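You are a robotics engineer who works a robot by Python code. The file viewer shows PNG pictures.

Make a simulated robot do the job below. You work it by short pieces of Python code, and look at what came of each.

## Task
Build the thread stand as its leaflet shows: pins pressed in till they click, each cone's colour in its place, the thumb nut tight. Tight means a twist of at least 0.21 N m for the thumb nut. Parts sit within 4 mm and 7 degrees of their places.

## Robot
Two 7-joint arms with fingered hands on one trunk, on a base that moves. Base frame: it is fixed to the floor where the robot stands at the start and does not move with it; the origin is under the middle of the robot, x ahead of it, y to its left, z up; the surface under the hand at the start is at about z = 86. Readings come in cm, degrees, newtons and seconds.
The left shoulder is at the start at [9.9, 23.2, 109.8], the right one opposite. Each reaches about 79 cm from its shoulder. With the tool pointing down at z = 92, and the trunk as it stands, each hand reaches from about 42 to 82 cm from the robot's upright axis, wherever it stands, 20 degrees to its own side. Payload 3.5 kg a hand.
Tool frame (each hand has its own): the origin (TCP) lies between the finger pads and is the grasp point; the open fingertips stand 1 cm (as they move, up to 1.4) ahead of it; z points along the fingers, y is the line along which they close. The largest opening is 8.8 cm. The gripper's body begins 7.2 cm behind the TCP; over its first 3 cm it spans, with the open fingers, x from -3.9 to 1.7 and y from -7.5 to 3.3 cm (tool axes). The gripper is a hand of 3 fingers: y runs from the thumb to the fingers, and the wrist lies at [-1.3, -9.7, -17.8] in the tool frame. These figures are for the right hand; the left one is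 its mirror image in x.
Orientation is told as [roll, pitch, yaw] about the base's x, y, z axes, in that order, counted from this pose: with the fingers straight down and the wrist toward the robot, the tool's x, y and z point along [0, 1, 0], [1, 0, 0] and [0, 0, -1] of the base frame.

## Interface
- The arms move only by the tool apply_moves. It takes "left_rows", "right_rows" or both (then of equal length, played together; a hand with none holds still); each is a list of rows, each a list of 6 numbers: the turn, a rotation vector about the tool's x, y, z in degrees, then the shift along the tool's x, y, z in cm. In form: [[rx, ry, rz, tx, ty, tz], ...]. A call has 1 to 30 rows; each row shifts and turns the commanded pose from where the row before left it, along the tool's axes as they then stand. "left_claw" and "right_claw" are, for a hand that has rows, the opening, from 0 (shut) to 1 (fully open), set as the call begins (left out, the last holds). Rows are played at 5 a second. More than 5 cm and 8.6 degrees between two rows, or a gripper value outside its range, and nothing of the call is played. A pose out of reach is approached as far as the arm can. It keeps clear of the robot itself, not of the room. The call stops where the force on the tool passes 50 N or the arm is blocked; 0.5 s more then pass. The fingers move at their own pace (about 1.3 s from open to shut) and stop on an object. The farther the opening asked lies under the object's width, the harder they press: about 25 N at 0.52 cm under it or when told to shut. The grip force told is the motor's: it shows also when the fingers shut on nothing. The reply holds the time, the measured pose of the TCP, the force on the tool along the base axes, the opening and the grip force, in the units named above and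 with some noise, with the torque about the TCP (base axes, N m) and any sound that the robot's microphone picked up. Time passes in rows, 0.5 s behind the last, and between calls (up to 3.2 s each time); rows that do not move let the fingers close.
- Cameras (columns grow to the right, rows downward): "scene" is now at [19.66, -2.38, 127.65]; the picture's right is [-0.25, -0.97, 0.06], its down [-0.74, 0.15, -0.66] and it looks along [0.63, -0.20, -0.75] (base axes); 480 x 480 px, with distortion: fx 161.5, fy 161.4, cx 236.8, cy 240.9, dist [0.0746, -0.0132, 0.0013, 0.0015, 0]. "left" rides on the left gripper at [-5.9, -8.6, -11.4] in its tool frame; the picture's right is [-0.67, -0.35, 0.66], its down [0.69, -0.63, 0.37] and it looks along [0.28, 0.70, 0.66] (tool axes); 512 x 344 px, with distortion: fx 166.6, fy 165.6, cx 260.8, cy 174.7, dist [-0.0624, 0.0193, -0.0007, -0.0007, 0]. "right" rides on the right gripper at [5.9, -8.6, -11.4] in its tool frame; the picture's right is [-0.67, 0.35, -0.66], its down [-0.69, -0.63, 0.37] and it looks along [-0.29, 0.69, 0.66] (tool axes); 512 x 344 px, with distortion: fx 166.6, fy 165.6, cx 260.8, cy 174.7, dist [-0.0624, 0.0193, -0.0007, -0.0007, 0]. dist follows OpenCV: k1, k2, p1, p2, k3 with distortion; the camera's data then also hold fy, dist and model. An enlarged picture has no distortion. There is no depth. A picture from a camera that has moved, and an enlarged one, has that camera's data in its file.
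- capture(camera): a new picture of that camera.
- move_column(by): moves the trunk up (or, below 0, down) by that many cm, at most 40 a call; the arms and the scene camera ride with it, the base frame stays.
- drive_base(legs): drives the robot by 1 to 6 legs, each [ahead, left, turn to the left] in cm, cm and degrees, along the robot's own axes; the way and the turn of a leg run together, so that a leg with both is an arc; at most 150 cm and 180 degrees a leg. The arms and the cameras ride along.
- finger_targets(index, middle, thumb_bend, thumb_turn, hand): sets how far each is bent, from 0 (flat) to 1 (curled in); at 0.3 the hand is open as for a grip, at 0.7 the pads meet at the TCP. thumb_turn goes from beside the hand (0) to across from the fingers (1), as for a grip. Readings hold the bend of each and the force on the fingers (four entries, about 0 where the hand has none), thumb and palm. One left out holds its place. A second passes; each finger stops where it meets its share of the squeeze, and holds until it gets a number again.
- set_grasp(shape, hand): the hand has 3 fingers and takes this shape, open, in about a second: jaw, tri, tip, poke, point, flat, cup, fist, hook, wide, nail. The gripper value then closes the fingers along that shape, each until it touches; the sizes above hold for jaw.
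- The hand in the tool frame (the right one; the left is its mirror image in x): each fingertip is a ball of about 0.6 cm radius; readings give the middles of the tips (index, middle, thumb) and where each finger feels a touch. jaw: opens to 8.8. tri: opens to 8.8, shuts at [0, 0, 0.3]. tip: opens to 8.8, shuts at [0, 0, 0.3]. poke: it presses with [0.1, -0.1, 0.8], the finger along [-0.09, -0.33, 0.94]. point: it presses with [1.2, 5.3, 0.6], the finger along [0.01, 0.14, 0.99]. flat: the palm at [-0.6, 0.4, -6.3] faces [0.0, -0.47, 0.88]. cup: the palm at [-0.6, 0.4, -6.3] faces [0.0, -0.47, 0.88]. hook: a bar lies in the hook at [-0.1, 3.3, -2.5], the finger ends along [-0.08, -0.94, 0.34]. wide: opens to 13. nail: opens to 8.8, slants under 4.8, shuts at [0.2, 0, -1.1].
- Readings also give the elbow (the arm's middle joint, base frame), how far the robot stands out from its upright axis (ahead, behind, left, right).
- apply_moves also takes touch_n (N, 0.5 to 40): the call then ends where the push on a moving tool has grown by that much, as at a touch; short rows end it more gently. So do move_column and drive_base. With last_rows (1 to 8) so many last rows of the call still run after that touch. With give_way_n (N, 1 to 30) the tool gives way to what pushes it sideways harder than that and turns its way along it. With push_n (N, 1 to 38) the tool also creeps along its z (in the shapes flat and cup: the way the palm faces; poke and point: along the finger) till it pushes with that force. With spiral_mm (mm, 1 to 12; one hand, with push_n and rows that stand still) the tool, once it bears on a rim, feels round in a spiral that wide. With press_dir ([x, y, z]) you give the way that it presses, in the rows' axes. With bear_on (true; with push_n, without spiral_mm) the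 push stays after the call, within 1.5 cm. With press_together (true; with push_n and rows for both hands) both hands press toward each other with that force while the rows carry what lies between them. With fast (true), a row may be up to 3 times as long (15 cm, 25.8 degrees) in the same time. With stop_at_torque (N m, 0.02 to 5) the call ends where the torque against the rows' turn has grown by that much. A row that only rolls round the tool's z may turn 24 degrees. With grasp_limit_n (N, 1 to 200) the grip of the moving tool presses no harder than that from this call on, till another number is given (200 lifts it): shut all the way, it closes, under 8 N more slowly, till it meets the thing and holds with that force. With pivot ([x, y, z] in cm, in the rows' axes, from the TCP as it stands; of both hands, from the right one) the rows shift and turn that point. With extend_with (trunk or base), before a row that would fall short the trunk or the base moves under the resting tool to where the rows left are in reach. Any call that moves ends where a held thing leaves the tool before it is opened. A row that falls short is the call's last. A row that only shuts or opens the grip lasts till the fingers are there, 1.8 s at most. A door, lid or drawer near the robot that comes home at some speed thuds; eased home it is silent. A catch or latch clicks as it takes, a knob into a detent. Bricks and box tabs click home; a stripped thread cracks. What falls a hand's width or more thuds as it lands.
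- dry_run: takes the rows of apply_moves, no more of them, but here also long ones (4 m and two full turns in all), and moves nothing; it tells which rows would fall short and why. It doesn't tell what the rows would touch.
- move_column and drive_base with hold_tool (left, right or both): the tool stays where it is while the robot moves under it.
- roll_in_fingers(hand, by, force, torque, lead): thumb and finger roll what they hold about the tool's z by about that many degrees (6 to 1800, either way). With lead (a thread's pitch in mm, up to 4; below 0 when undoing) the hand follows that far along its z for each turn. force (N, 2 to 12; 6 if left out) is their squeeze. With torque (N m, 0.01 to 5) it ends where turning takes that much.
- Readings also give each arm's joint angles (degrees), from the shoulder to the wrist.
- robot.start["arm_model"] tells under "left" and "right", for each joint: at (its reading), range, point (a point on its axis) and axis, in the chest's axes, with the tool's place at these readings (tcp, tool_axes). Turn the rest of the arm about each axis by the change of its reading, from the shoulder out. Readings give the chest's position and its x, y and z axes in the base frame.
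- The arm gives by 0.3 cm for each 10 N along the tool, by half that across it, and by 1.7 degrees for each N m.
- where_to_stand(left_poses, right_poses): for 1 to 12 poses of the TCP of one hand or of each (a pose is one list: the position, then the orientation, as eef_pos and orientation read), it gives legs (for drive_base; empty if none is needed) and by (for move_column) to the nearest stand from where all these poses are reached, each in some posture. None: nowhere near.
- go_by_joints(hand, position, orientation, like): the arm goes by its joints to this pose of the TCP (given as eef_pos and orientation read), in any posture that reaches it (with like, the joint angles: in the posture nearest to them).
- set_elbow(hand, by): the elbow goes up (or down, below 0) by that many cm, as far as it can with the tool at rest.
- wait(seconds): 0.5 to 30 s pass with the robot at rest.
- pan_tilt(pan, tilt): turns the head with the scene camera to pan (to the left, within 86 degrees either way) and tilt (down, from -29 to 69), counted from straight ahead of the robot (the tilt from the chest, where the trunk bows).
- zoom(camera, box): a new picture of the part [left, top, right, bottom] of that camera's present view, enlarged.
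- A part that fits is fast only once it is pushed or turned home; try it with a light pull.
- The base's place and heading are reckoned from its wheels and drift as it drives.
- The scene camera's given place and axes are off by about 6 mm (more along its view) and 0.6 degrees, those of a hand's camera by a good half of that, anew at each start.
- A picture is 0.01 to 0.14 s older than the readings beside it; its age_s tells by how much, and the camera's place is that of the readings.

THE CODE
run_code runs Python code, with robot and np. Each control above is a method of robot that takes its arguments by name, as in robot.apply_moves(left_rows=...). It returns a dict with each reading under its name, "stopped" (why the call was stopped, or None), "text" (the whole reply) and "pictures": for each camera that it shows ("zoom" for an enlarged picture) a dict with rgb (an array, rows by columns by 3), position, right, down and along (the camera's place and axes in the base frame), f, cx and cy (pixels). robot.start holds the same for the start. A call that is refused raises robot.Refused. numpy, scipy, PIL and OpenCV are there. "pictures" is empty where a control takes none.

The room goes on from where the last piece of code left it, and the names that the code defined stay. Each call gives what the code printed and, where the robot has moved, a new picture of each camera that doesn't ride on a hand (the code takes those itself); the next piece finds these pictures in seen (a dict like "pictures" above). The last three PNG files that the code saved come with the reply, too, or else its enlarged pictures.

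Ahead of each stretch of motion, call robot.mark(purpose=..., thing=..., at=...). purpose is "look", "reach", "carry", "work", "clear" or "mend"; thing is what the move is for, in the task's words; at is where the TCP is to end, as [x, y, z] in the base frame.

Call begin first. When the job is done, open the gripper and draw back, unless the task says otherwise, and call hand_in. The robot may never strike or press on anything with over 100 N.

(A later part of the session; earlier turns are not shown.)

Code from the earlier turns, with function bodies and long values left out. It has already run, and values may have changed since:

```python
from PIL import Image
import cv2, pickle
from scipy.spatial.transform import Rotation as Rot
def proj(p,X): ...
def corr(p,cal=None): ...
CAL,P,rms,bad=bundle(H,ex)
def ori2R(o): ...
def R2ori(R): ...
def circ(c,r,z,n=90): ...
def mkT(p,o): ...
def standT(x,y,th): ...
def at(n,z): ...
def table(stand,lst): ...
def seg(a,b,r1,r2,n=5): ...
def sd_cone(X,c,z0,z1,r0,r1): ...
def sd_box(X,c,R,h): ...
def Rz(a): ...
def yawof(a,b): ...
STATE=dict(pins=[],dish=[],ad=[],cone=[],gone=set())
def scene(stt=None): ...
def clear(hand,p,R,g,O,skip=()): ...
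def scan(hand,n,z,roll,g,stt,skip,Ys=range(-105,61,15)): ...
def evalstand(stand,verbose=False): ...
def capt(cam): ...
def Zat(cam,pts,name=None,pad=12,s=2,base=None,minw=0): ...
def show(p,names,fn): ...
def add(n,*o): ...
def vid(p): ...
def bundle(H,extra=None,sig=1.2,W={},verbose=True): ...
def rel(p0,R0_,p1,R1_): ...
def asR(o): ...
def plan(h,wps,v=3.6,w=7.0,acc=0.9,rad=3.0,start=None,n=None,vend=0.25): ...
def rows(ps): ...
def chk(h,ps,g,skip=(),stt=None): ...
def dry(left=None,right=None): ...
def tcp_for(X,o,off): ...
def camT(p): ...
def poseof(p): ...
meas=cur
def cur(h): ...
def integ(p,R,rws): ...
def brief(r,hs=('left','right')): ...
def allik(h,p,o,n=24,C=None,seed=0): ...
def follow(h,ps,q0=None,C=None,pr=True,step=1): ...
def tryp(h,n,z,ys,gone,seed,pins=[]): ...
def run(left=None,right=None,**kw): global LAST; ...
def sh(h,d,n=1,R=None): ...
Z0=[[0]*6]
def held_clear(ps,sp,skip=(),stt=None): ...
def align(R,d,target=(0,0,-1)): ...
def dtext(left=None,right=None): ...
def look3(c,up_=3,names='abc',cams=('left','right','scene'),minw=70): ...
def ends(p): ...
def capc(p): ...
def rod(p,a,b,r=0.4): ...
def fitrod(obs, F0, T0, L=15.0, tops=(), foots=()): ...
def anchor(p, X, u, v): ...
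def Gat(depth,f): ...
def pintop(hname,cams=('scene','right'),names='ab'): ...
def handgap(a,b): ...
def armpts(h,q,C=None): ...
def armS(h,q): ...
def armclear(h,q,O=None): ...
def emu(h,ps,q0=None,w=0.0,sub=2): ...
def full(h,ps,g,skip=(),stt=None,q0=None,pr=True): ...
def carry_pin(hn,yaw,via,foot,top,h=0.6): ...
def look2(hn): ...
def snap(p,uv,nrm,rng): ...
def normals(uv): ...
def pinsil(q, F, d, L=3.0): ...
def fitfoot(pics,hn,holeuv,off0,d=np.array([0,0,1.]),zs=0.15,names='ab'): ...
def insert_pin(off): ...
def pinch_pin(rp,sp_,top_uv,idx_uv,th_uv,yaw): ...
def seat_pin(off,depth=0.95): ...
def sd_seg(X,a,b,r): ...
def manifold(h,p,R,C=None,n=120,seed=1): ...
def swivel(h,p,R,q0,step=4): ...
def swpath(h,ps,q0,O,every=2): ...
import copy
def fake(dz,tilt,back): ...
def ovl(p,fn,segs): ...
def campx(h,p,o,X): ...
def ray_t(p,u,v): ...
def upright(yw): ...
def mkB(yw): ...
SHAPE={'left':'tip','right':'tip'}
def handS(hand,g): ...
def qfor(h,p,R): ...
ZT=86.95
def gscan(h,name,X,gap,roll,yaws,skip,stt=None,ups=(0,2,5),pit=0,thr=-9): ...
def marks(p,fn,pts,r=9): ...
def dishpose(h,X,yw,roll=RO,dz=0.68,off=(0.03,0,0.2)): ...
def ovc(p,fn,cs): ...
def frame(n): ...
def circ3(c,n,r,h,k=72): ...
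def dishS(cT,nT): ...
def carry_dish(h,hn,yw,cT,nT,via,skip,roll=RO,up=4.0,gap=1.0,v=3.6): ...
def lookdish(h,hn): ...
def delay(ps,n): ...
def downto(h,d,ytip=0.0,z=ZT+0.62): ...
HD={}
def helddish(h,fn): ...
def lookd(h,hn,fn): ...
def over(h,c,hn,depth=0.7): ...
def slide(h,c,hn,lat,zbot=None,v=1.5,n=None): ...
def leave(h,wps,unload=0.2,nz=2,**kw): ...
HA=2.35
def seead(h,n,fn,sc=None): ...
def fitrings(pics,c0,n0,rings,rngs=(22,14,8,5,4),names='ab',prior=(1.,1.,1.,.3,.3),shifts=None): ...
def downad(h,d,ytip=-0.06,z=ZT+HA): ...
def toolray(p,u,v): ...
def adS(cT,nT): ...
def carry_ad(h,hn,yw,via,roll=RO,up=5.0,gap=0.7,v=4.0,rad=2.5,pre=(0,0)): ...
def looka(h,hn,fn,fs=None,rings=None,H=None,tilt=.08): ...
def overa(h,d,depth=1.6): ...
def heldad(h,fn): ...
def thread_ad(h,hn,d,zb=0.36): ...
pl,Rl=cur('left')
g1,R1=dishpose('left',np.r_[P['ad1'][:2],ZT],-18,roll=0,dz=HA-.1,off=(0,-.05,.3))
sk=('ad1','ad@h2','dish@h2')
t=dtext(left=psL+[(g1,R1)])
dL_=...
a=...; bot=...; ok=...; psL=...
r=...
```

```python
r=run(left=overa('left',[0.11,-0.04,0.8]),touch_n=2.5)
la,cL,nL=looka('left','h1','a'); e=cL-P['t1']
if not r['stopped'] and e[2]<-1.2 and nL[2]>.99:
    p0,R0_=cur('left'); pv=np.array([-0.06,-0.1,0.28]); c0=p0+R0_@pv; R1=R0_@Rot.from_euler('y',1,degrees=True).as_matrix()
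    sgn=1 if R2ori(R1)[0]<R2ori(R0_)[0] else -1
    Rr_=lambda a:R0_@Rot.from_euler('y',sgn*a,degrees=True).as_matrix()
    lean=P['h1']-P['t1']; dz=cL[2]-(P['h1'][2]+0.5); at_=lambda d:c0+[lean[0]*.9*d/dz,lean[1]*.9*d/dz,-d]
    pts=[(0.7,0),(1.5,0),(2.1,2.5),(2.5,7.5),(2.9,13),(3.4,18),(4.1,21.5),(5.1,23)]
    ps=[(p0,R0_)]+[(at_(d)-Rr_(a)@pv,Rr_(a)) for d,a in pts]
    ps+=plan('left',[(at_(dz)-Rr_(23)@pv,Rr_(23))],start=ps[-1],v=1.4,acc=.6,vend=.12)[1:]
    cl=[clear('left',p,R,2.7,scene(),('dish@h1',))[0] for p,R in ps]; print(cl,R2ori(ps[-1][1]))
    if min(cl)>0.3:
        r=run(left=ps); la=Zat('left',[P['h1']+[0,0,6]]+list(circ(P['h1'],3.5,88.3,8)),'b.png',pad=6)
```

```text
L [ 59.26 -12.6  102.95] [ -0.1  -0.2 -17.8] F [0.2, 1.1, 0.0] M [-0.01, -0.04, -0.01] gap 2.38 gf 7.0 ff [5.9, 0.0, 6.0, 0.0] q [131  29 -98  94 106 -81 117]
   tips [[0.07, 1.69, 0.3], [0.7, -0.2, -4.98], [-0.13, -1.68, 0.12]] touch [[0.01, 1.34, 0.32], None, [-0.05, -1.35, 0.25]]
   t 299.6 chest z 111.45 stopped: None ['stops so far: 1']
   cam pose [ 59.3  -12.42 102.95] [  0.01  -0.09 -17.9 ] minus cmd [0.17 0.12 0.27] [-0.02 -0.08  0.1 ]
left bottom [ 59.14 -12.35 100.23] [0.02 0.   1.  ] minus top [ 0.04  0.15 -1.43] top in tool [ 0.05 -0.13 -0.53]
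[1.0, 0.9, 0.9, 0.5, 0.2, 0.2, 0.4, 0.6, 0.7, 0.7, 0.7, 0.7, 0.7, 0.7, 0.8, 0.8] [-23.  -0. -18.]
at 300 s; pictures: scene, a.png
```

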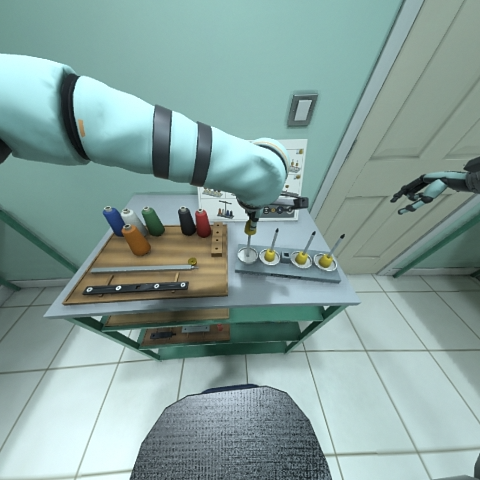

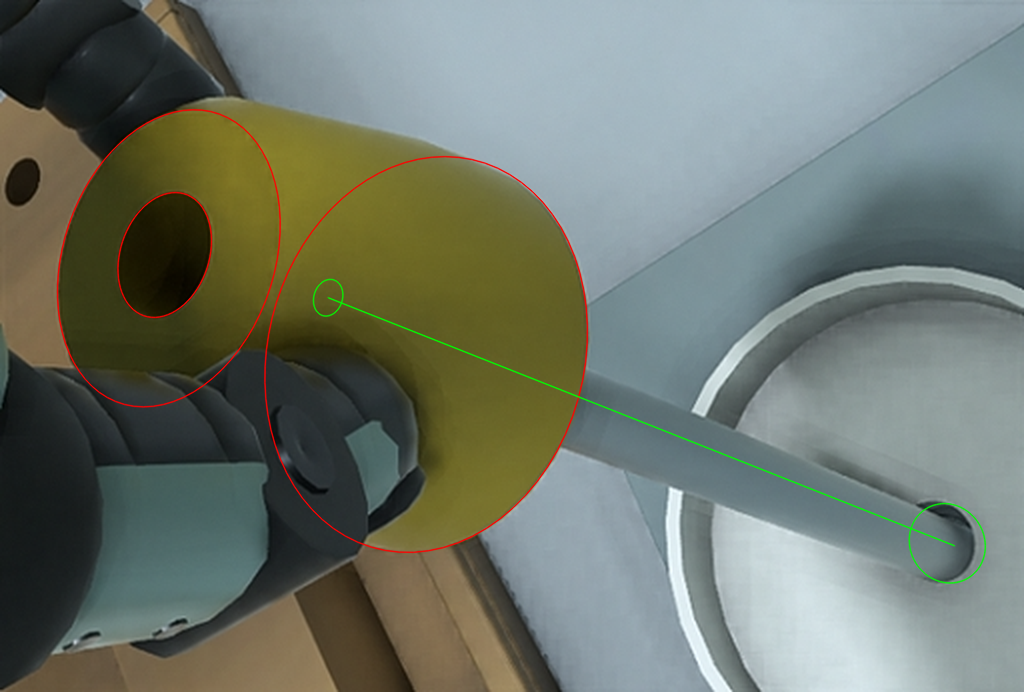

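```python
pts=[(0.7,0),(1.4,0),(1.9,3),(2.2,8),(2.5,14),(2.9,19),(3.6,22),(4.6,23)]
ps=[(p0,R0_)]+[(at_(d)-Rr_(a)@pv,Rr_(a)) for d,a in pts]
ps+=plan('left',[(at_(dz)-Rr_(23)@pv,Rr_(23))],start=ps[-1],v=1.4,acc=.6,vend=.12)[1:]
cl=[clear('left',p,R,2.7,scene(),('dish@h1',))[0] for p,R in ps]; print(cl)
if min(cl)>0.3:
    r=run(left=ps); la=Zat('left',[P['h1']+[0,0,6]]+list(circ(P['h1'],3.5,88.3,8)),'b.png',pad=6)
```

```text
[1.0, 0.9, 0.9, 0.7, 0.4, 0.3, 0.5, 0.6, 0.6, 0.7, 0.7, 0.7, 0.7, 0.7, 0.8, 0.8]
at 300 s; pictures: none, as the robot has not moved
```

```python
r=run(left=ps); la=Zat('left',[P['h1']+[0,0,6]]+list(circ(P['h1'],3.5,88.3,8)),'b.png',pad=6)
STATE['ad']=['h1','h2','h3','h4']
```

```text
L [ 59.34 -12.39  91.53] [-22.8   0.1 -17.9] F [-0.4, -0.3, 5.1] M [0.02, -0.03, -0.01] gap 2.23 gf 6.7 ff [6.6, 0.0, 6.7, 0.1] q [109  35 -98 106  66 -62 137]
   tips [[-0.12, 1.61, 0.27], [0.7, -0.2, -4.98], [-0.07, -1.82, 0.18]] touch [[0.05, 1.29, 0.39], None, [-0.09, -1.3, 0.29]]
   t 303.1 chest z 111.59 stopped: None ['stops so far: 1']
   cam pose [ 59.27 -12.28  91.55] [-22.86   0.09 -17.87] minus cmd [ 0.01 -0.01  0.44] [0.16 0.04 0.13]
at 303 s; pictures: scene, b.png
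```

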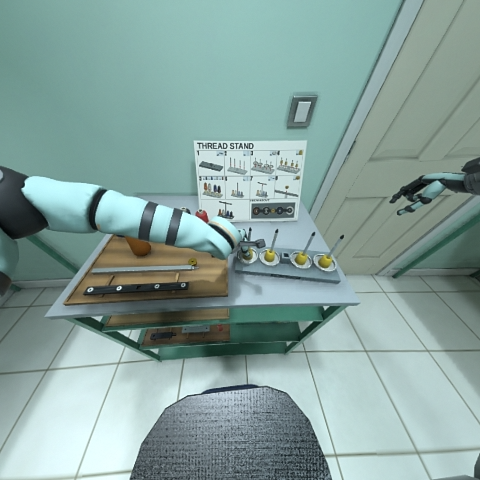

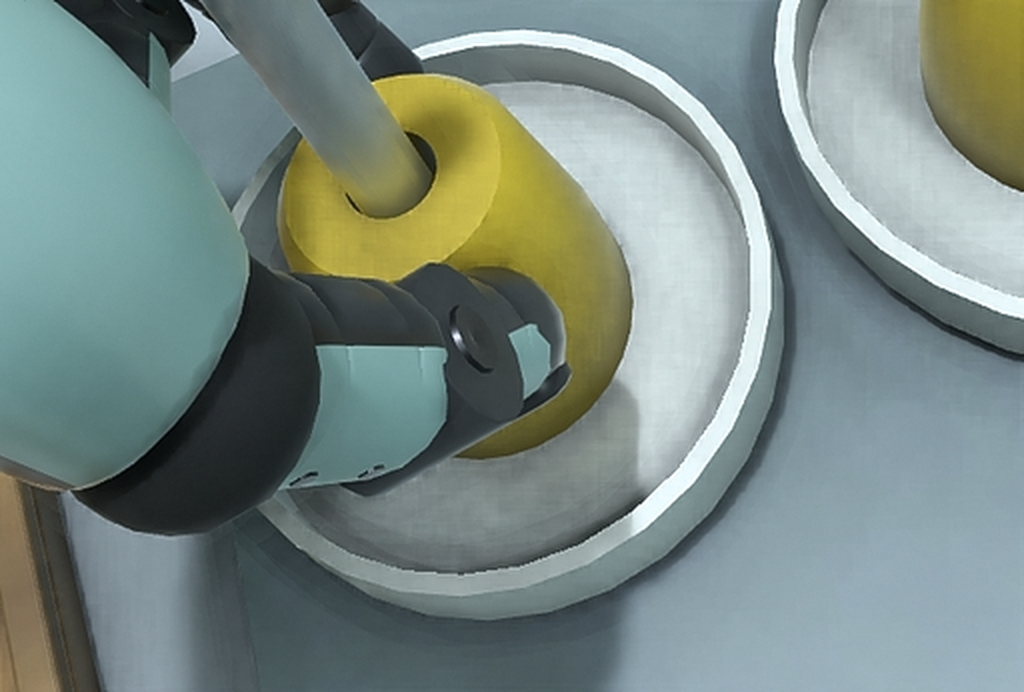

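```python
SHAPE['left']=SHAPE['right']='jaw'; HC=8.7
for n in ('orange','white','blue','black'):
    for h in ('left','right'):
        for roll in (0,15):
            if h=='right' and n!='black': continue
            print(roll,end=' '); gscan(h,n,np.r_[P[n][:2],ZT+HC],5.6,roll,range(-70,10,10) if h=='right' else range(-50,40,10),(n,),ups=(0,2,4))
st3=copy.deepcopy(STATE); st3['cone']=['h1','h2','h3','h4']
for n,h in (('h1','left'),('h2','left'),('h3','left'),('h4','left'),('h3','right'),('h4','right')):
    for roll in (0,15):
        for z,lab in ((88.7+HC,'lo'),(102.8+HC+1,'hi')):
            print(roll,lab,end=' '); gscan(h,n,np.r_[P[n][:2],z],5.6,roll,range(-70,10,10) if h=='right' else range(-60,20,10),('cone@'+n,'pin@'+n),stt=st3,ups=(0,))
SHAPE['left']=SHAPE['right']='tip'
```

```text
0 l orange -50:2.4green/45 -40:2.4green/41 -30:2.1white/38 -20:1.7white/36 -10:1.6white/35 0:1.7white/34 10:1.8white/35 20:1.8white/37 30:2.1white/33
15 l orange -50:2.1green/38 -40:2.0white/47 -30:1.5white/44 -20:1.3white/40 -10:1.3white/36 0:1.6white/33 10:1.9white/31 20:2.1white/30 30:2.4white/30
0 l white -50:1.1green/50 -40:1.8green/58 -30:2.4green/63 -20:2.8orange/60 -10:2.4blue/59 0:1.8blue/58 10:1.0blue/59 20:0.3blue/60 30:-0.3blue/52
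15 l white -50:1.3green/37 -40:1.9green/43 -30:2.4green/50 -20:2.7blue/59 -10:2.0blue/60 0:1.2blue/57 10:0.4blue/54 20:-0.2blue/53 30:-0.7blue/48
0 l blue -50:2.6white/45 -40:3.2white/52 -30:3.7white/59 -20:3.7white/67 -10:3.1white/68 0:2.5white/66 10:1.9white/66 20:1.3white/68 30:0.8white/64
15 l blue -50:2.6white/29 -40:3.2white/39 -30:3.7white/44 -20:3.7white/51 -10:3.2white/60 0:2.6white/67 10:2.0white/63 20:1.4white/61 30:0.8white/60
0 l black -50:2.6red/66 -40:3.2red/64 -30:3.8red/62 -20:3.7red/61 -10:3.1red/62 0:2.5red/63 10:1.9red/57 20:1.3red/46 30:0.8red/36
15 l black -50:2.6red/52 -40:3.2red/60 -30:3.8red/65 -20:3.8red/61 -10:3.2red/58 0:2.6red/57 10:2.0red/53 20:1.4red/40 30:0.9red/27
0 r black -70:0.9red/X -60:1.6red/X -50:2.2red/X -40:2.9red/X -30:3.5red/X -20:3.7red/9 -10:3.1red/23 0:2.5red/19
15 r black -70:0.3red/X -60:1.0red/X -50:1.8red/17 -40:2.6red/25 -30:3.2red/30 -20:3.1red/33 -10:2.5red/35 0:2.0red/26
0 lo l h1 -60:2.8cone@h2/47 -50:3.4cone@h2/45 -40:4.0cone@h2/45 -30:4.6cone@h2/46 -20:4.8cone@h2/48 -10:4.3cone@h2/39 0:3.7cone@h2/30 10:3.1cone@h2/22
0 hi l h1 -60:11.0pin@h2/54 -50:11.3pin@h2/55 -40:11.6pin@h2/53 -30:11.9pin@h2/49 -20:12.1pin@h2/45 -10:11.8pin@h2/41 0:11.5pin@h2/36 10:11.2pin@h2/32
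15 lo l h1 -60:2.9cone@h2/50 -50:3.5cone@h2/46 -40:4.0cone@h2/43 -30:4.6cone@h2/41 -20:4.9cone@h2/41 -10:4.4cone@h2/35 0:3.8cone@h2/22 10:3.2cone@h2/10
15 hi l h1 -60:11.1pin@h2/48 -50:11.4pin@h2/53 -40:11.7pin@h2/52 -30:12.0pin@h2/50 -20:12.1pin@h2/49 -10:11.8pin@h2/44 0:11.5pin@h2/33 10:11.2pin@h2/23
0 lo l h2 -60:3.2cone@h1/43 -50:3.8cone@h1/43 -40:4.4cone@h1/41 -30:4.8cone@h1/39 -20:4.2cone@h1/37 -10:3.5cone@h1/34 0:2.9cone@h1/30 10:2.1cone@h1/24
0 hi l h2 -60:11.2pin@h1/45 -50:11.5pin@h1/44 -40:11.8pin@h1/43 -30:11.9pin@h1/42 -20:11.6pin@h1/40 -10:11.3pin@h1/37 0:11.0pin@h1/34 10:10.7pin@h1/30
15 lo l h2 -60:2.6cone@h1/46 -50:3.1pin@h1/47 -40:3.0pin@h1/46 -30:3.0pin@h1/45 -20:2.9pin@h1/44 -10:2.6pin@h1/33 0:2.3cone@h1/21 10:1.5cone@h1/11
15 hi l h2 -60:11.2pin@h1/47 -50:11.5pin@h1/48 -40:11.8pin@h1/49 -30:11.7pin@h1/48 -20:11.4pin@h1/47 -10:11.1pin@h1/42 0:10.8pin@h1/31 10:10.6pin@h1/23
0 lo l h3 -60:2.7cone@h4/25 -50:3.4cone@h4/24 -40:4.0cone@h4/22 -30:4.6cone@h4/19 -20:4.8cone@h4/16 -10:4.3cone@h4/11 0:3.7cone@h4/6 10:3.1cone@h4/X
0 hi l h3 -60:11.0pin@h4/26 -50:11.3pin@h4/25 -40:11.6pin@h4/23 -30:11.9pin@h4/21 -20:12.1pin@h4/17 -10:11.8pin@h4/10 0:11.4pin@h4/X 10:11.2pin@h4/X
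15 lo l h3 -60:2.9cone@h4/29 -50:3.4cone@h4/29 -40:4.0cone@h4/29 -30:4.6cone@h4/27 -20:4.9cone@h4/25 -10:4.4cone@h4/22 0:3.8cone@h4/19 10:3.2cone@h4/15
15 hi l h3 -60:11.1pin@h4/29 -50:11.4pin@h4/30 -40:11.7pin@h4/30 -30:12.0pin@h4/30 -20:12.1pin@h4/28 -10:11.8pin@h4/26 0:11.5pin@h4/22 10:11.2pin@h4/17
0 lo l h4 -60:3.2cone@h3/9 -50:3.8cone@h3/6 -40:4.4cone@h3/2 -30:4.7cone@h3/X -20:4.1cone@h3/X -10:3.5cone@h3/X 0:2.9cone@h3/X 10:2.1cone@h3/X
0 hi l h4 -60:11.2pin@h3/X -50:11.5pin@h3/X -40:11.8pin@h3/X -30:11.9pin@h3/X -20:11.6pin@h3/X -10:11.3pin@h3/X 0:11.0pin@h3/X 10:10.7pin@h3/X
15 lo l h4 -60:2.6cone@h3/14 -50:3.1pin@h3/14 -40:3.0pin@h3/14 -30:3.0pin@h3/12 -20:2.9pin@h3/9 -10:2.6pin@h3/4 0:2.2cone@h3/X 10:1.5cone@h3/X
15 hi l h4 -60:11.2pin@h3/11 -50:11.5pin@h3/13 -40:11.8pin@h3/13 -30:11.7pin@h3/12 -20:11.4pin@h3/8 -10:11.1pin@h3/X 0:10.8pin@h3/X 10:10.6pin@h3/X
0 lo r h3 -70:1.6cone@h4/20 -60:2.3cone@h4/17 -50:3.0cone@h4/15 -40:3.6cone@h4/13 -30:4.2cone@h4/12 -20:4.8cone@h4/12 -10:4.3cone@h4/13 0:3.7cone@h4/14
0 hi r h3 -70:10.6pin@h4/27 -60:10.8pin@h4/27 -50:11.0pin@h4/25 -40:11.3pin@h4/23 -30:11.6pin@h4/22 -20:12.0pin@h4/22 -10:11.8pin@h4/19 0:11.4pin@h4/8
15 lo r h3 -70:0.9cone@h4/11 -60:1.6cone@h4/9 -50:2.4cone@h4/8 -40:2.7pin@h4/9 -30:2.9pin@h4/10 -20:3.0pin@h4/12 -10:3.0pin@h4/16 0:3.1pin@h4/19
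15 hi r h3 -70:10.4pin@h4/20 -60:10.6pin@h4/19 -50:10.9pin@h4/18 -40:11.1pin@h4/18 -30:11.5pin@h4/20 -20:11.8pin@h4/22 -10:11.8pin@h4/20 0:11.4pin@h4/5
0 lo r h4 -70:2.6cone@h3/16 -60:3.2cone@h3/14 -50:3.8cone@h3/12 -40:4.4cone@h3/11 -30:4.9cone@h3/11 -20:4.5cone@h3/12 -10:3.9cone@h3/14 0:3.3cone@h3/14
0 hi r h4 -70:10.9pin@h3/26 -60:11.2pin@h3/24 -50:11.5pin@h3/22 -40:11.8pin@h3/22 -30:12.1pin@h3/22 -20:11.8pin@h3/16 -10:11.5pin@h3/6 0:11.2pin@h3/X
15 lo r h4 -70:2.7cone@h3/8 -60:3.3cone@h3/7 -50:3.9cone@h3/8 -40:4.4cone@h3/9 -30:5.0cone@h3/12 -20:4.5cone@h3/15 -10:3.9cone@h3/19 0:3.3cone@h3/0
15 hi r h4 -70:10.9pin@h3/18 -60:11.2pin@h3/17 -50:11.5pin@h3/18 -40:11.8pin@h3/19 -30:12.1pin@h3/22 -20:11.9pin@h3/19 -10:11.6pin@h3/5 0:11.3pin@h3/X
at 303 s; pictures: none, as the robot has not moved
```

```python
def conepose(h,X,yw,roll,z):
    s=1 if h=='right' else -1; R=ori2R([roll*s,0,yw]); return tcp_for(np.r_[X[:2],z],R,[-0.1*s,-0.05,0.3]),R
gO,RO_=conepose('left',P['orange'],-14,13,ZT+HC); gK,RK=conepose('right',P['black'],-28,13,ZT+HC)
pl,Rl=cur('left'); pr,Rr=cur('right'); SHAPE['right']='jaw'
psL=leave('left',[(pl+[0,0,14.5],Rl,2.6),([67,8,107],[-16,0,-16],8),(gO+[0,0,4.6],RO_)],v=4.0,acc=1.1,unload=.2)
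psR=plan('right',[([60,-24,109],[18,0,-32],12),(gK+[-3,-4,11],RK,6),(gK+[0,0,4.6],RK)],v=4.3,acc=1.0)
psR=delay(psR,5)
sk=('ad@h1','dish@h1'); a=full('left',psL,4.4,skip=sk); b=full('right',psR,7,skip=sk); print(handgap(psL,psR),handgap([(gO,RO_)],[(gK,RK)]))
t=dtext(left=psL,right=psR); print(t,len(psL),len(psR))
n=max(len(psL),len(psR)); print(dtext(left=psL+[psL[-1]]*(n-len(psL))+[(gO,RO_)],right=psR+[psR[-1]]*(n-len(psR))+[(gK,RK)]))
```

```text
left rows 20 hand ((0.8, 'pin@h1', 14), 0) arm ((4.9, 'pin@h1'), 0) joint margin (29, 4, 13) ikerr 0.0 end q [108  87 -96 107  99 -53  69]
right rows 24 hand ((3.0, 'black', 24), 24) arm ((12.0, 'pin@h1'), 24) joint margin (13, 7, 0) ikerr 0.0 end q [ 113    8  -83   41 -130   79 -122]
[33, 33, 33, 32, 31, 31, 29, 27, 25, 22, 21, 20, 19, 19, 18, 17, 17, 16, 15, 13, 10, 8, 7, 7, 6] [6]
every row is in reach 21 25
every row is in reach
at 303 s; pictures: scene
```

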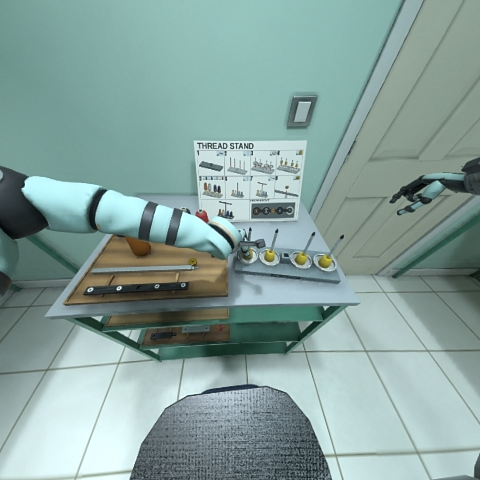

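```python
robot.mark(purpose='reach',thing='cones',at=list(gO))
r=robot.set_grasp(shape='jaw',hand='right'); LAST=r
r=run(left=psL,right=psR,left_claw=0.5,right_claw=0.7)
if not r['stopped']:
    r=robot.set_grasp(shape='jaw',hand='left'); LAST=r; SHAPE['left']='jaw'; brief(r,['left'])
    CH=11.33; CR=[(.925,CH),(.68,CH),(1.875,10.35),(2.7,0.3)]
    def seecone(h,n,fn,rings=None):
        c=np.r_[P[n][:2],ZT]; a=Zat(h,list(circ(c,3,ZT,8))+list(circ(c,2.2,ZT+11.5,8)),fn+'.png',pad=8)
        cD,nD=fitrings([a],c,[0,0,1.],(rings or CR)[:2],rngs=(20,12,7,5,4),prior=(1,1,.02,.002,.002),names=fn); pm,Rm=poseof(a); print(n,cD-c,nD)
        im=a['rgb'].copy()
        for r_,h_ in (rings or CR): cv2.polylines(im,[np.round(proj(corr(a),circ3(cD,nD,r_,h_))*16).astype(np.int32)],True,(255,0,0),1,cv2.LINE_AA,4)
        Image.fromarray(im).save(fn+'.png'); return cD-pm
    dL_=seecone('left','orange','a'); dR_=seecone('right','black','b')
```

```text
L [ 74.75  20.27 100.77] [-13.2  -0.1 -14.2] F [-0.2, -0.5, 0.9] M [-0.01, 0.01, 0.02] gap 4.38 gf 0.0 ff [0.0, 0.1, 0.0, 0.0] q [107  87 -95 107  99 -53  69]
   tips [[0.0, 2.88, 0.3], [0.69, -0.35, -4.05], [0.04, -2.87, 0.23]] touch None
R [ 79.12   3.97 100.35] [ 12.8   0.1 -28.1] F [-0.5, -0.5, 0.7] M [0.0, 0.0, -0.01] gap 6.49 gf 0.0 ff [0.0, 0.0, 0.0, 0.0] q [ 113    8  -84   42 -130   78 -121]
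   tips [[0.58, 3.72, 0.41], [-0.89, 3.74, 0.3], [-0.05, -3.7, 0.31]] touch None
   t 310.1 chest z 111.76 stopped: None ['stops so far: 1']
   cam pose [ 74.69  20.35 100.66] [-13.36  -0.05 -14.12] minus cmd [-0.02 -0.    0.09] [-0.37  0.04 -0.12]
   cam pose [ 79.08   4.01 100.39] [ 12.9    0.06 -28.21] minus cmd [ 0.01  0.01 -0.18] [-0.06  0.1  -0.21]
L [ 74.76  20.27 100.77] [-13.2  -0.1 -14.2] F [-0.2, -0.1, 0.9] M [0.02, 0.01, 0.02] gap 8.55 gf 0.0 ff [0.0, 0.1, 0.0, 0.0] q [107  87 -95 107  99 -53  69]
   tips [[-0.46, 4.91, 0.13], [0.9, 4.37, 0.39], [0.01, -5.02, 0.08]] touch None
   t 311.0 chest z 111.76 stopped: None ['stops so far: 1']
orange [ 0.02 -0.01 -0.  ] [0. 0. 1.]
black [ 0.05 -0.15 -0.  ] [ 0. -0.  1.]
at 311 s; pictures: scene, a.png, b.png
```

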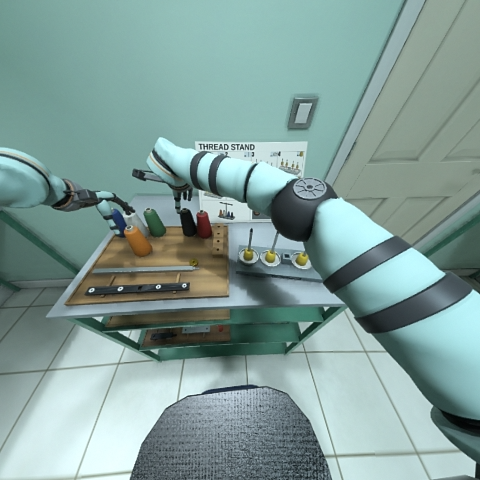

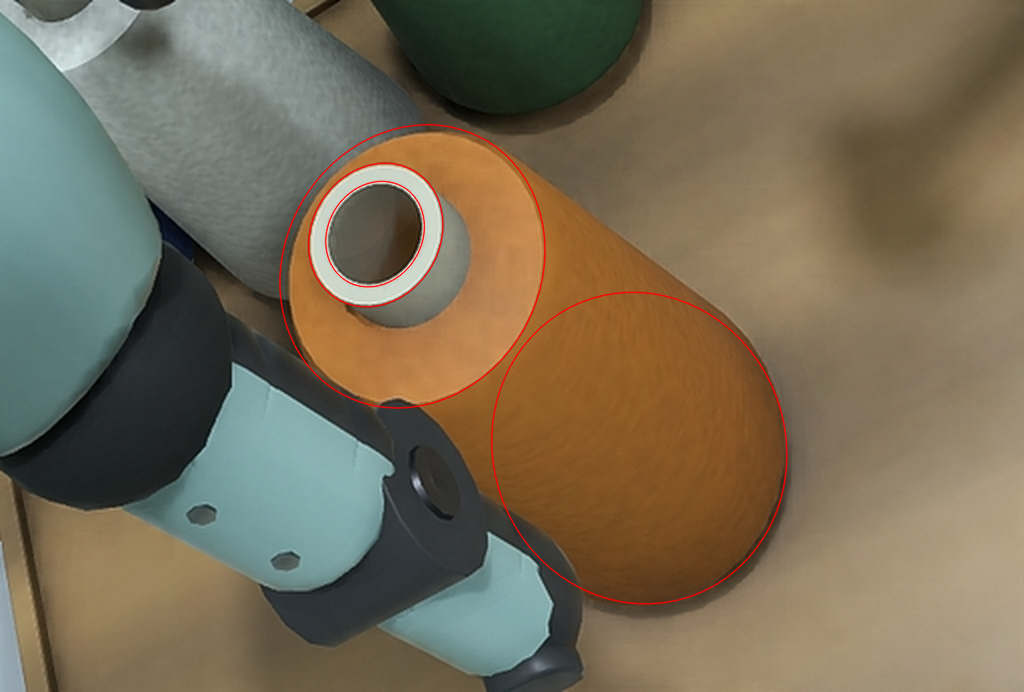

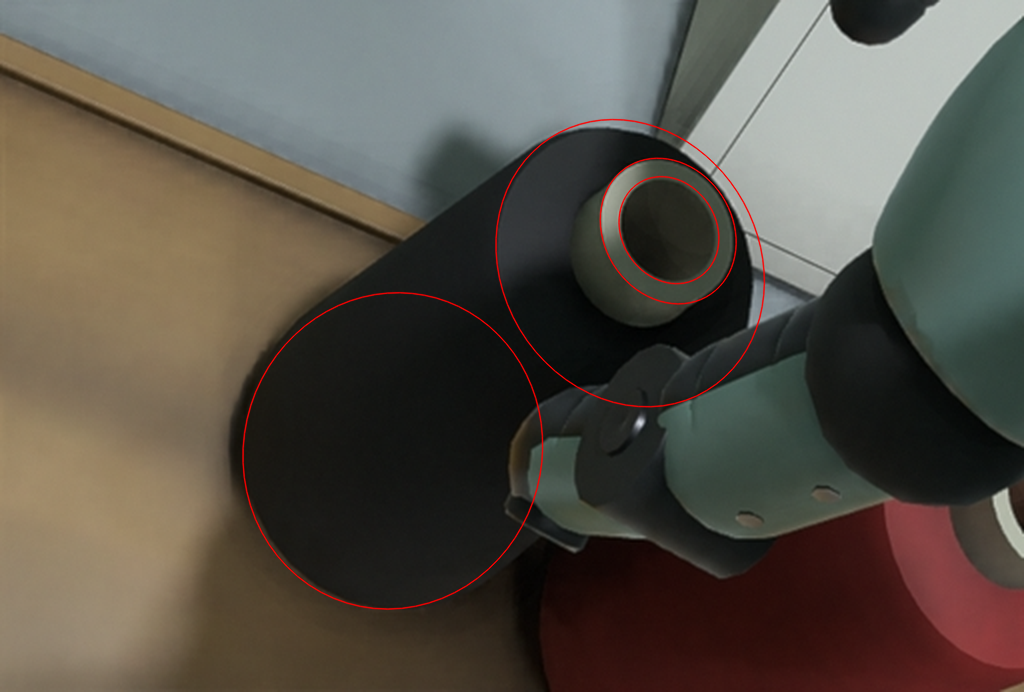

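```python
CR=[(.925,CH),(.65,CH),(1.82,10.22),(2.7,0.3)]
def downcone(h,d):
    s=1 if h=='right' else -1; p0,R0_=cur(h); ctr=p0+d; g=tcp_for(np.r_[ctr[:2],ZT+HC],R0_,[-0.1*s,0,0.3])
    return plan(h,[(g+[0,0,2.6],R0_,1.0),(g,R0_)],v=1.2,acc=.5,n=6)
def heldcone(h,fn):
    s=1 if h=='right' else -1
    pm,Rm=meas(h); c=pm+Rm@[-.1*s,0,.3]; c[2]=ZT; a=Zat(h,list(circ(c,3,ZT,8))+list(circ(c,2.2,ZT+11.8,8)),fn+'.png',pad=8)
    pm,Rm=poseof(a); rg=[(r_,h_-CH) for r_,h_ in CR]
    ct,nD=fitrings([a],c+[0,0,CH],[0,0,1.],rg[:2],rngs=(30,20,10,6,4),prior=(1,1,.01,.005,.005),names=fn)
    ct,nD=fitrings([a],ct,[0,0,1.],rg,rngs=(14,10,6,4),prior=(1,1,.1,.05,.05),names=fn)
    HD[h]=(Rm.T@(ct-nD*CH-pm),Rm.T@nD); print(h,ct,nD,HD[h],'axis at tips',Rm.T@(ct-pm)+HD[h][1]*((0.3-(Rm.T@(ct-pm))[2])/HD[h][1][2])); return a
r=run(left=downcone('left',dL_),right=downcone('right',dR_),left_claw=0.64,right_claw=0.64)
if not r['stopped']:
    r=run(left=Z0,right=Z0,left_claw=0.3,right_claw=0.3,grasp_limit_n=12)
    heldcone('left','a'); heldcone('right','b')
```

```text
L [74.63 20.32 96.29] [-13.2  -0.1 -14.2] F [-0.8, -0.2, 0.5] M [0.0, 0.01, 0.03] gap 5.73 gf 0.0 ff [0.0, 0.1, 0.0, 0.0] q [101  85 -96 108  90 -47  72]
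   tips [[-0.44, 3.46, 0.27], [0.92, 3.45, 0.25], [0.0, -3.48, 0.26]] touch None
R [78.89  3.75 95.88] [ 12.8   0.  -28.1] F [-0.3, -0.1, -0.3] M [0.05, -0.04, 0.04] gap 5.63 gf 0.0 ff [0.0, 0.0, 0.0, 0.0] q [ 109    8  -86   45 -132   75 -116]
   tips [[0.49, 3.34, 0.39], [-0.83, 3.39, 0.3], [-0.01, -3.56, 0.32]] touch None
   t 313.3 chest z 111.76 stopped: None ['stops so far: 1']
   cam pose [74.77 20.47 96.  ] [-13.31  -0.01 -14.19] minus cmd [0.07 0.11 0.03] [-0.3   0.06 -0.19]
   cam pose [79.02  3.72 95.75] [ 12.91   0.13 -28.08] minus cmd [-0.04 -0.14 -0.22] [-0.02  0.16 -0.08]
L [74.67 20.34 96.26] [-13.2  -0.1 -14.2] F [0.46, 0.07, 0.33] M [0.03, -0.01, -0.01] gap 3.31 gf 12.0 ff [6.9, 4.0, 10.5, 0.1] q [101  85 -96 108  90 -47  72]
   tips [[-0.43, 2.22, 0.24], [1.05, 2.15, 0.31], [0.0, -2.43, 0.24]] touch [[-0.4, 1.86, 0.37], [0.83, 1.88, 0.41], [-0.1, -2.08, 0.33]]
R [78.87  3.72 95.87] [ 12.8   0.1 -28.2] F [-0.02, 0.17, -0.04] M [0.02, 0.0, -0.04] gap 3.37 gf 12.3 ff [7.2, 3.0, 10.5, 0.0] q [ 109    8  -86   45 -132   75 -116]
   tips [[0.49, 2.33, 0.31], [-0.91, 2.23, 0.28], [-0.05, -2.42, 0.23]] touch [[0.52, 2.04, 0.29], [-0.8, 1.83, 0.38], [0.1, -2.01, 0.28]]
   t 314.6 chest z 111.76 stopped: None ['stops so far: 1']
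   cam pose [74.81 20.49 95.97] [-13.31  -0.03 -14.21] minus cmd [0.11 0.13 0.  ] [-0.3   0.05 -0.21]
   cam pose [78.99  3.7  95.74] [ 12.91   0.15 -28.13] minus cmd [-0.07 -0.16 -0.22] [-0.    0.18 -0.13]
left [74.63 20.51 98.23] [ 0.   -0.01  1.  ] (array([ 2.15, -0.23,  8.81]), array([-0.24,  0.  , -0.97])) axis at tips [ 0.07 -0.19  0.3 ]
right [79.15  3.8  98.24] [-0.01 -0.03  1.  ] (array([-1.53,  0.06,  8.71]), array([ 0.2 ,  0.  , -0.98])) axis at tips [0.17 0.08 0.3 ]
at 315 s; pictures: scene, a.png, b.png
```

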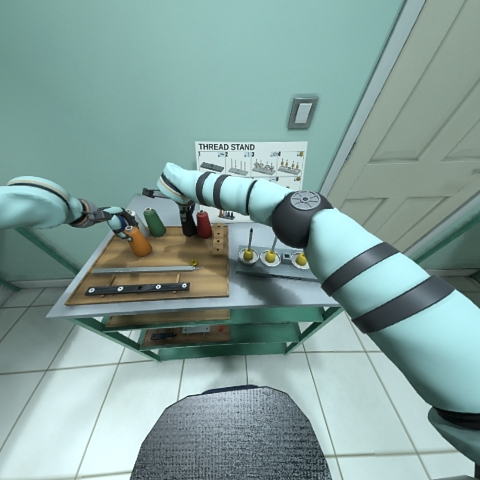

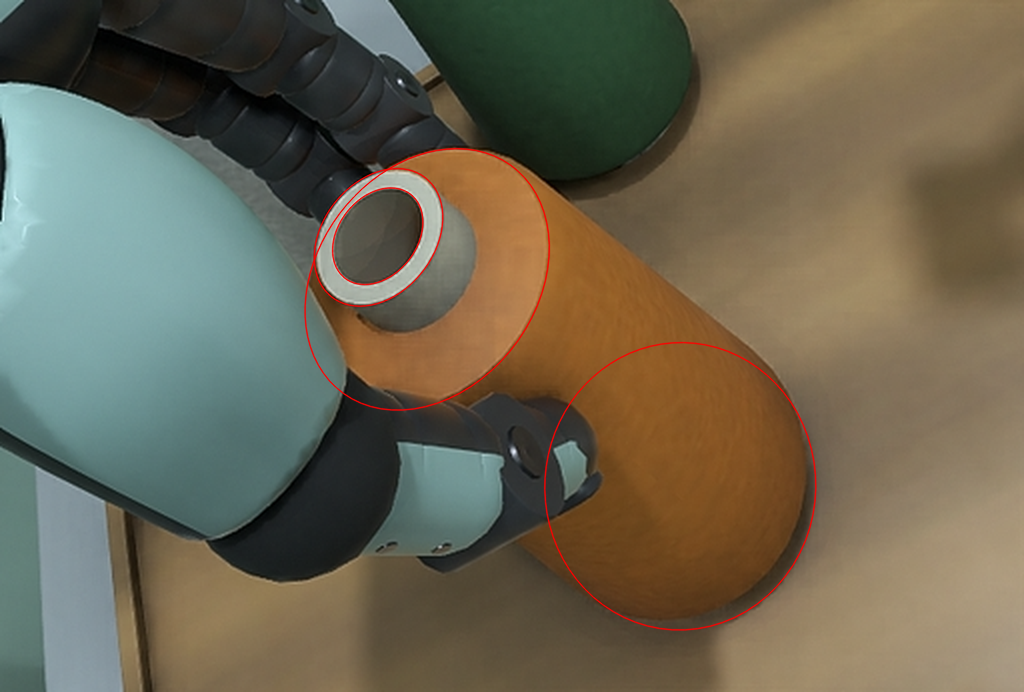

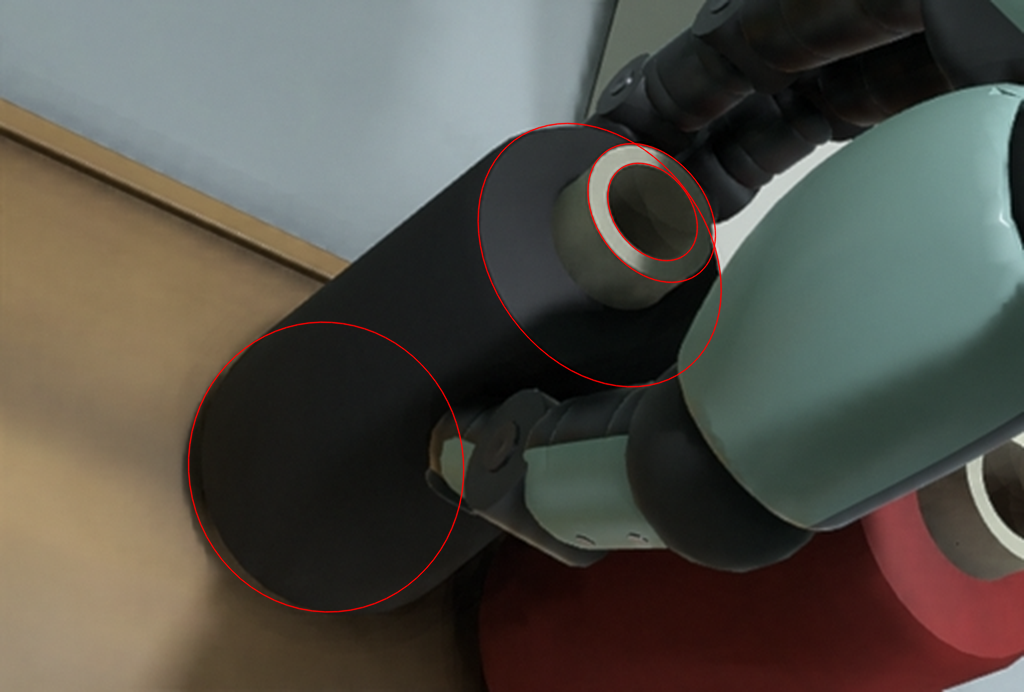

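```python
CR=[(.925,CH),(.65,CH),(1.82,10.22),(2.7,0.8)]
def plumb(h):
    cT,nT=HD[h]; n=cur(h)[1].T@np.array([0,0,1.]); HD[h]=(cT+nT*CH-n*CH,n)
plumb('left'); plumb('right'); STATE['gone']|={'orange','black'}
def coneS(cT,nT): return np.array([list(x)+[.5] for hh,rr in ((.5,2.2),(2.5,2.1),(4.5,1.9),(6.5,1.7),(8.5,1.5),(10,1.35)) for x in circ3(cT,nT,rr,hh,14)]+[list(cT+nT*.5)+[.5]])
def carry_cone(h,hn,yw,wps,gap=1.0,v=3.8):
    cT,nT=HD[h]; p0,R0_=cur(h); y0=R2ori(R0_)[2]; Ry=lambda t:Rot.from_euler('z',(yw-y0)*t,degrees=True).as_matrix()@R0_; R=Ry(1)
    hov=tcp_for(P['t'+hn[1]]+[0,0,gap],R,cT)
    ps=plan(h,[(np.array(x[0],float),Ry(x[2]),x[1]) for x in wps]+[(hov+[0,0,1.3],R,1.2),(hov,R)],v=v,acc=.6)
    bot=tcp_for(P[hn]+[0,0,.5],R,cT)
    a=full(h,ps,3.6); hc=held_clear(ps,coneS(cT,nT),skip=('tray',)); print([x[:2] for x in hc])
    return ps,bot,(a['hand']>0.5 and a['arm']>1.5 and min(x[0] for x in hc[:-1])>0.3)
pl=cur('left')[0]; pr=cur('right')[0]
psR,botR,okR=carry_cone('right','h4',-28,[(pr+[-0.4,0.4,4.5],2.5,0),([69,2,112.8],6,0),([58,-16,113.2],8,.5)])
psL,botL,okL=carry_cone('left','h1',-20,[(pl+[0,0,6],3.5,0),([67,9,112.8],8,.5)])
psL=delay(psL,len(psR)-len(psL)+1); print(len(psL),len(psR),handgap(psL,psR)); t=dtext(left=psL,right=psR); print(okL,okR,t)
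```

```text
right rows 24 hand ((3.1, 'red', 12), 0) arm ((7.9, 'red'), 0) joint margin (21, 4, 18) ikerr 0.0 end q [ 114  108  -81  123 -110   80 -142]
[(0.7, 'red'), (0.8, 'red'), (0.9, 'red'), (1.0, 'red'), (0.7, 'red'), (0.3, 'red'), (0.9, 'red'), (3.0, 'red'), (4.9, 'red'), (6.5, 'red'), (8.0, 'red'), (7.4, 'pin@h1'), (4.2, 'pin@h1'), (2.2, 'pin@h1'), (2.3, 'pin@h1'), (2.3, 'pin@h2'), (2.3, 'pin@h2'), (3.1, 'pin@h3'), (2.1, 'pin@h3'), (2.1, 'pin@h3'), (2.2, 'pin@h3'), (2.0, 'pin@h4'), (1.9, 'pin@h4'), (1.2, 'pin@h4'), (0.6, 'pin@h4')]
left rows 19 hand ((1.7, 'white', 18), 0) arm ((13.5, 'white'), 0) joint margin (33, 4, 7) ikerr 0.0 end q [133  38 -91  94 110 -75 110]
[(3.2, 'white'), (3.3, 'white'), (3.4, 'white'), (3.7, 'white'), (4.5, 'white'), (5.1, 'green'), (6.1, 'green'), (7.7, 'green'), (10.3, 'green'), (10.4, 'red'), (10.1, 'red'), (10.2, 'red'), (8.9, 'pin@h1'), (5.6, 'pin@h1'), (3.2, 'pin@h1'), (2.0, 'pin@h1'), (2.0, 'pin@h1'), (1.8, 'pin@h1'), (1.2, 'pin@h1'), (0.6, 'pin@h1')]
26 25 [7, 6, 6, 7, 7, 8, 10, 11, 12, 13, 13, 13, 14, 14, 15, 15, 15, 15, 15, 14, 14, 13, 13, 12, 12, 12]
True False every row is in reach
at 315 s; pictures: scene
```

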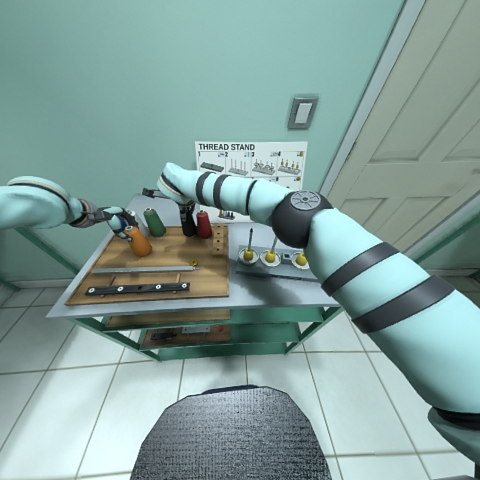

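```python
psR,botR,okR=carry_cone('right','h4',-28,[(pr+[-0.5,1.0,6],3,0),([70,5,112.8],5,0),([58,-16,113.2],8,.5)])
psL,botL,okL=carry_cone('left','h1',-20,[(pl+[0,0,6],3.5,0),([67,9,112.8],8,.5)])
psL=delay(psL,len(psR)-len(psL)+2); hg=handgap(psL,psR); print(len(psL),len(psR),hg); t=dtext(left=psL,right=psR); print(okL,okR,t)
if okL and okR and 'every row' in t and min(hg)>=4:
    robot.mark(purpose='carry',thing='cones',at=list(botL))
    r=run(left=psL,right=psR)
    la,cL,nL=looka('left','h1','a',rings=CR,H=CH); ra,cR,nR=looka('right','h4','b',rings=CR,H=CH)
    sa=Zat('scene',[P['t1']+[0,0,12],P['t4']+[0,0,12],P['h1'],P['h4']],'c.png',pad=14)
    im=sa['rgb'].copy()
    for c_,n_,hn in ((cL,nL,'1'),(cR,nR,'4')):
        for r_,h_ in CR: cv2.polylines(im,[np.round(proj(corr(sa),circ3(c_,n_,r_,h_))*16).astype(np.int32)],True,(255,0,0),1,cv2.LINE_AA,4)
        cv2.polylines(im,[np.round(proj(corr(sa),np.linspace(P['h'+hn],P['t'+hn],4))*16).astype(np.int32)],False,(0,255,0),1,cv2.LINE_AA,4)
    Image.fromarray(im).save('c.png')
```

```text
right rows 25 hand ((3.1, 'red', 12), 0) arm ((7.9, 'red'), 0) joint margin (21, 4, 19) ikerr 0.0 end q [ 113  108  -81  123 -110   80 -142]
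[(0.7, 'red'), (0.8, 'red'), (1.1, 'red'), (1.4, 'red'), (1.7, 'red'), (1.6, 'red'), (2.4, 'red'), (4.3, 'red'), (5.7, 'red'), (6.7, 'red'), (7.4, 'red'), (8.0, 'red'), (8.1, 'pin@h1'), (4.7, 'pin@h1'), (2.3, 'pin@h1'), (2.4, 'pin@h1'), (2.3, 'pin@h2'), (2.3, 'pin@h2'), (2.9, 'pin@h2'), (2.1, 'pin@h3'), (2.2, 'pin@h3'), (2.2, 'pin@h3'), (2.0, 'pin@h4'), (1.9, 'pin@h4'), (1.2, 'pin@h4'), (0.6, 'pin@h4')]
left rows 19 hand ((1.7, 'white', 18), 0) arm ((13.5, 'white'), 0) joint margin (33, 4, 7) ikerr 0.0 end q [133  38 -91  94 110 -75 110]
[(3.2, 'white'), (3.3, 'white'), (3.4, 'white'), (3.7, 'white'), (4.5, 'white'), (5.1, 'green'), (6.1, 'green'), (7.7, 'green'), (10.3, 'green'), (10.4, 'red'), (10.1, 'red'), (10.2, 'red'), (8.9, 'pin@h1'), (5.6, 'pin@h1'), (3.2, 'pin@h1'), (2.0, 'pin@h1'), (2.0, 'pin@h1'), (1.8, 'pin@h1'), (1.2, 'pin@h1'), (0.6, 'pin@h1')]
28 26 [7, 6, 6, 7, 7, 8, 9, 11, 11, 12, 13, 14, 15, 16, 17, 17, 18, 18, 18, 18, 17, 16, 15, 14, 13, 12, 12, 12]
True True every row is in reach
L [ 59.37 -12.75 112.11] [-12.9   0.1 -20. ] F [0.4, -0.5, -2.1] M [0.02, -0.02, -0.01] gap 3.21 gf 11.9 ff [6.7, 3.9, 10.3, 0.0] q [134  38 -92  94 111 -74 109]
   tips [[-0.43, 2.22, 0.24], [1.05, 2.15, 0.31], [-0.11, -2.5, 0.19]] touch [[-0.39, 1.8, 0.41], [0.84, 1.84, 0.44], [-0.03, -2.09, 0.3]]
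R [ 48.48 -34.38 111.37] [ 12.9   0.1 -28.1] F [0.3, 0.4, -1.7] M [0.04, -0.02, 0.0] gap 3.28 gf 12.6 ff [7.0, 3.0, 9.8, 0.1] q [ 111  108  -78  123 -110   80 -142]
   tips [[0.49, 2.33, 0.31], [-0.98, 2.19, 0.3], [-0.05, -2.42, 0.23]] touch [[0.52, 1.98, 0.3], [-0.73, 1.81, 0.37], [0.09, -2.04, 0.29]]
   t 321.0 chest z 111.71 stopped: None ['stops so far: 1']
   cam pose [ 59.39 -12.8  111.88] [-12.9    0.16 -20.05] minus cmd [ 0.11 -0.27  0.15] [ 0.15  0.11 -0.05]
   cam pose [ 48.5  -34.28 111.4 ] [ 13.03   0.13 -28.22] minus cmd [-0.02 -0.15 -0.1 ] [ 0.09  0.1  -0.22]
left bottom [ 59.24 -12.72 102.81] [-0.01 -0.    1.  ] minus top [ 0.14 -0.22  1.15] top in tool [-0.55 -0.23 -2.18]
right bottom [ 48.64 -33.98 102.56] [ 0.   -0.01  1.  ] minus top [-0.04  0.05  0.9 ] top in tool [ 0.76  0.05 -2.38]
at 321 s; pictures: scene, a.png, b.png, c.png
```

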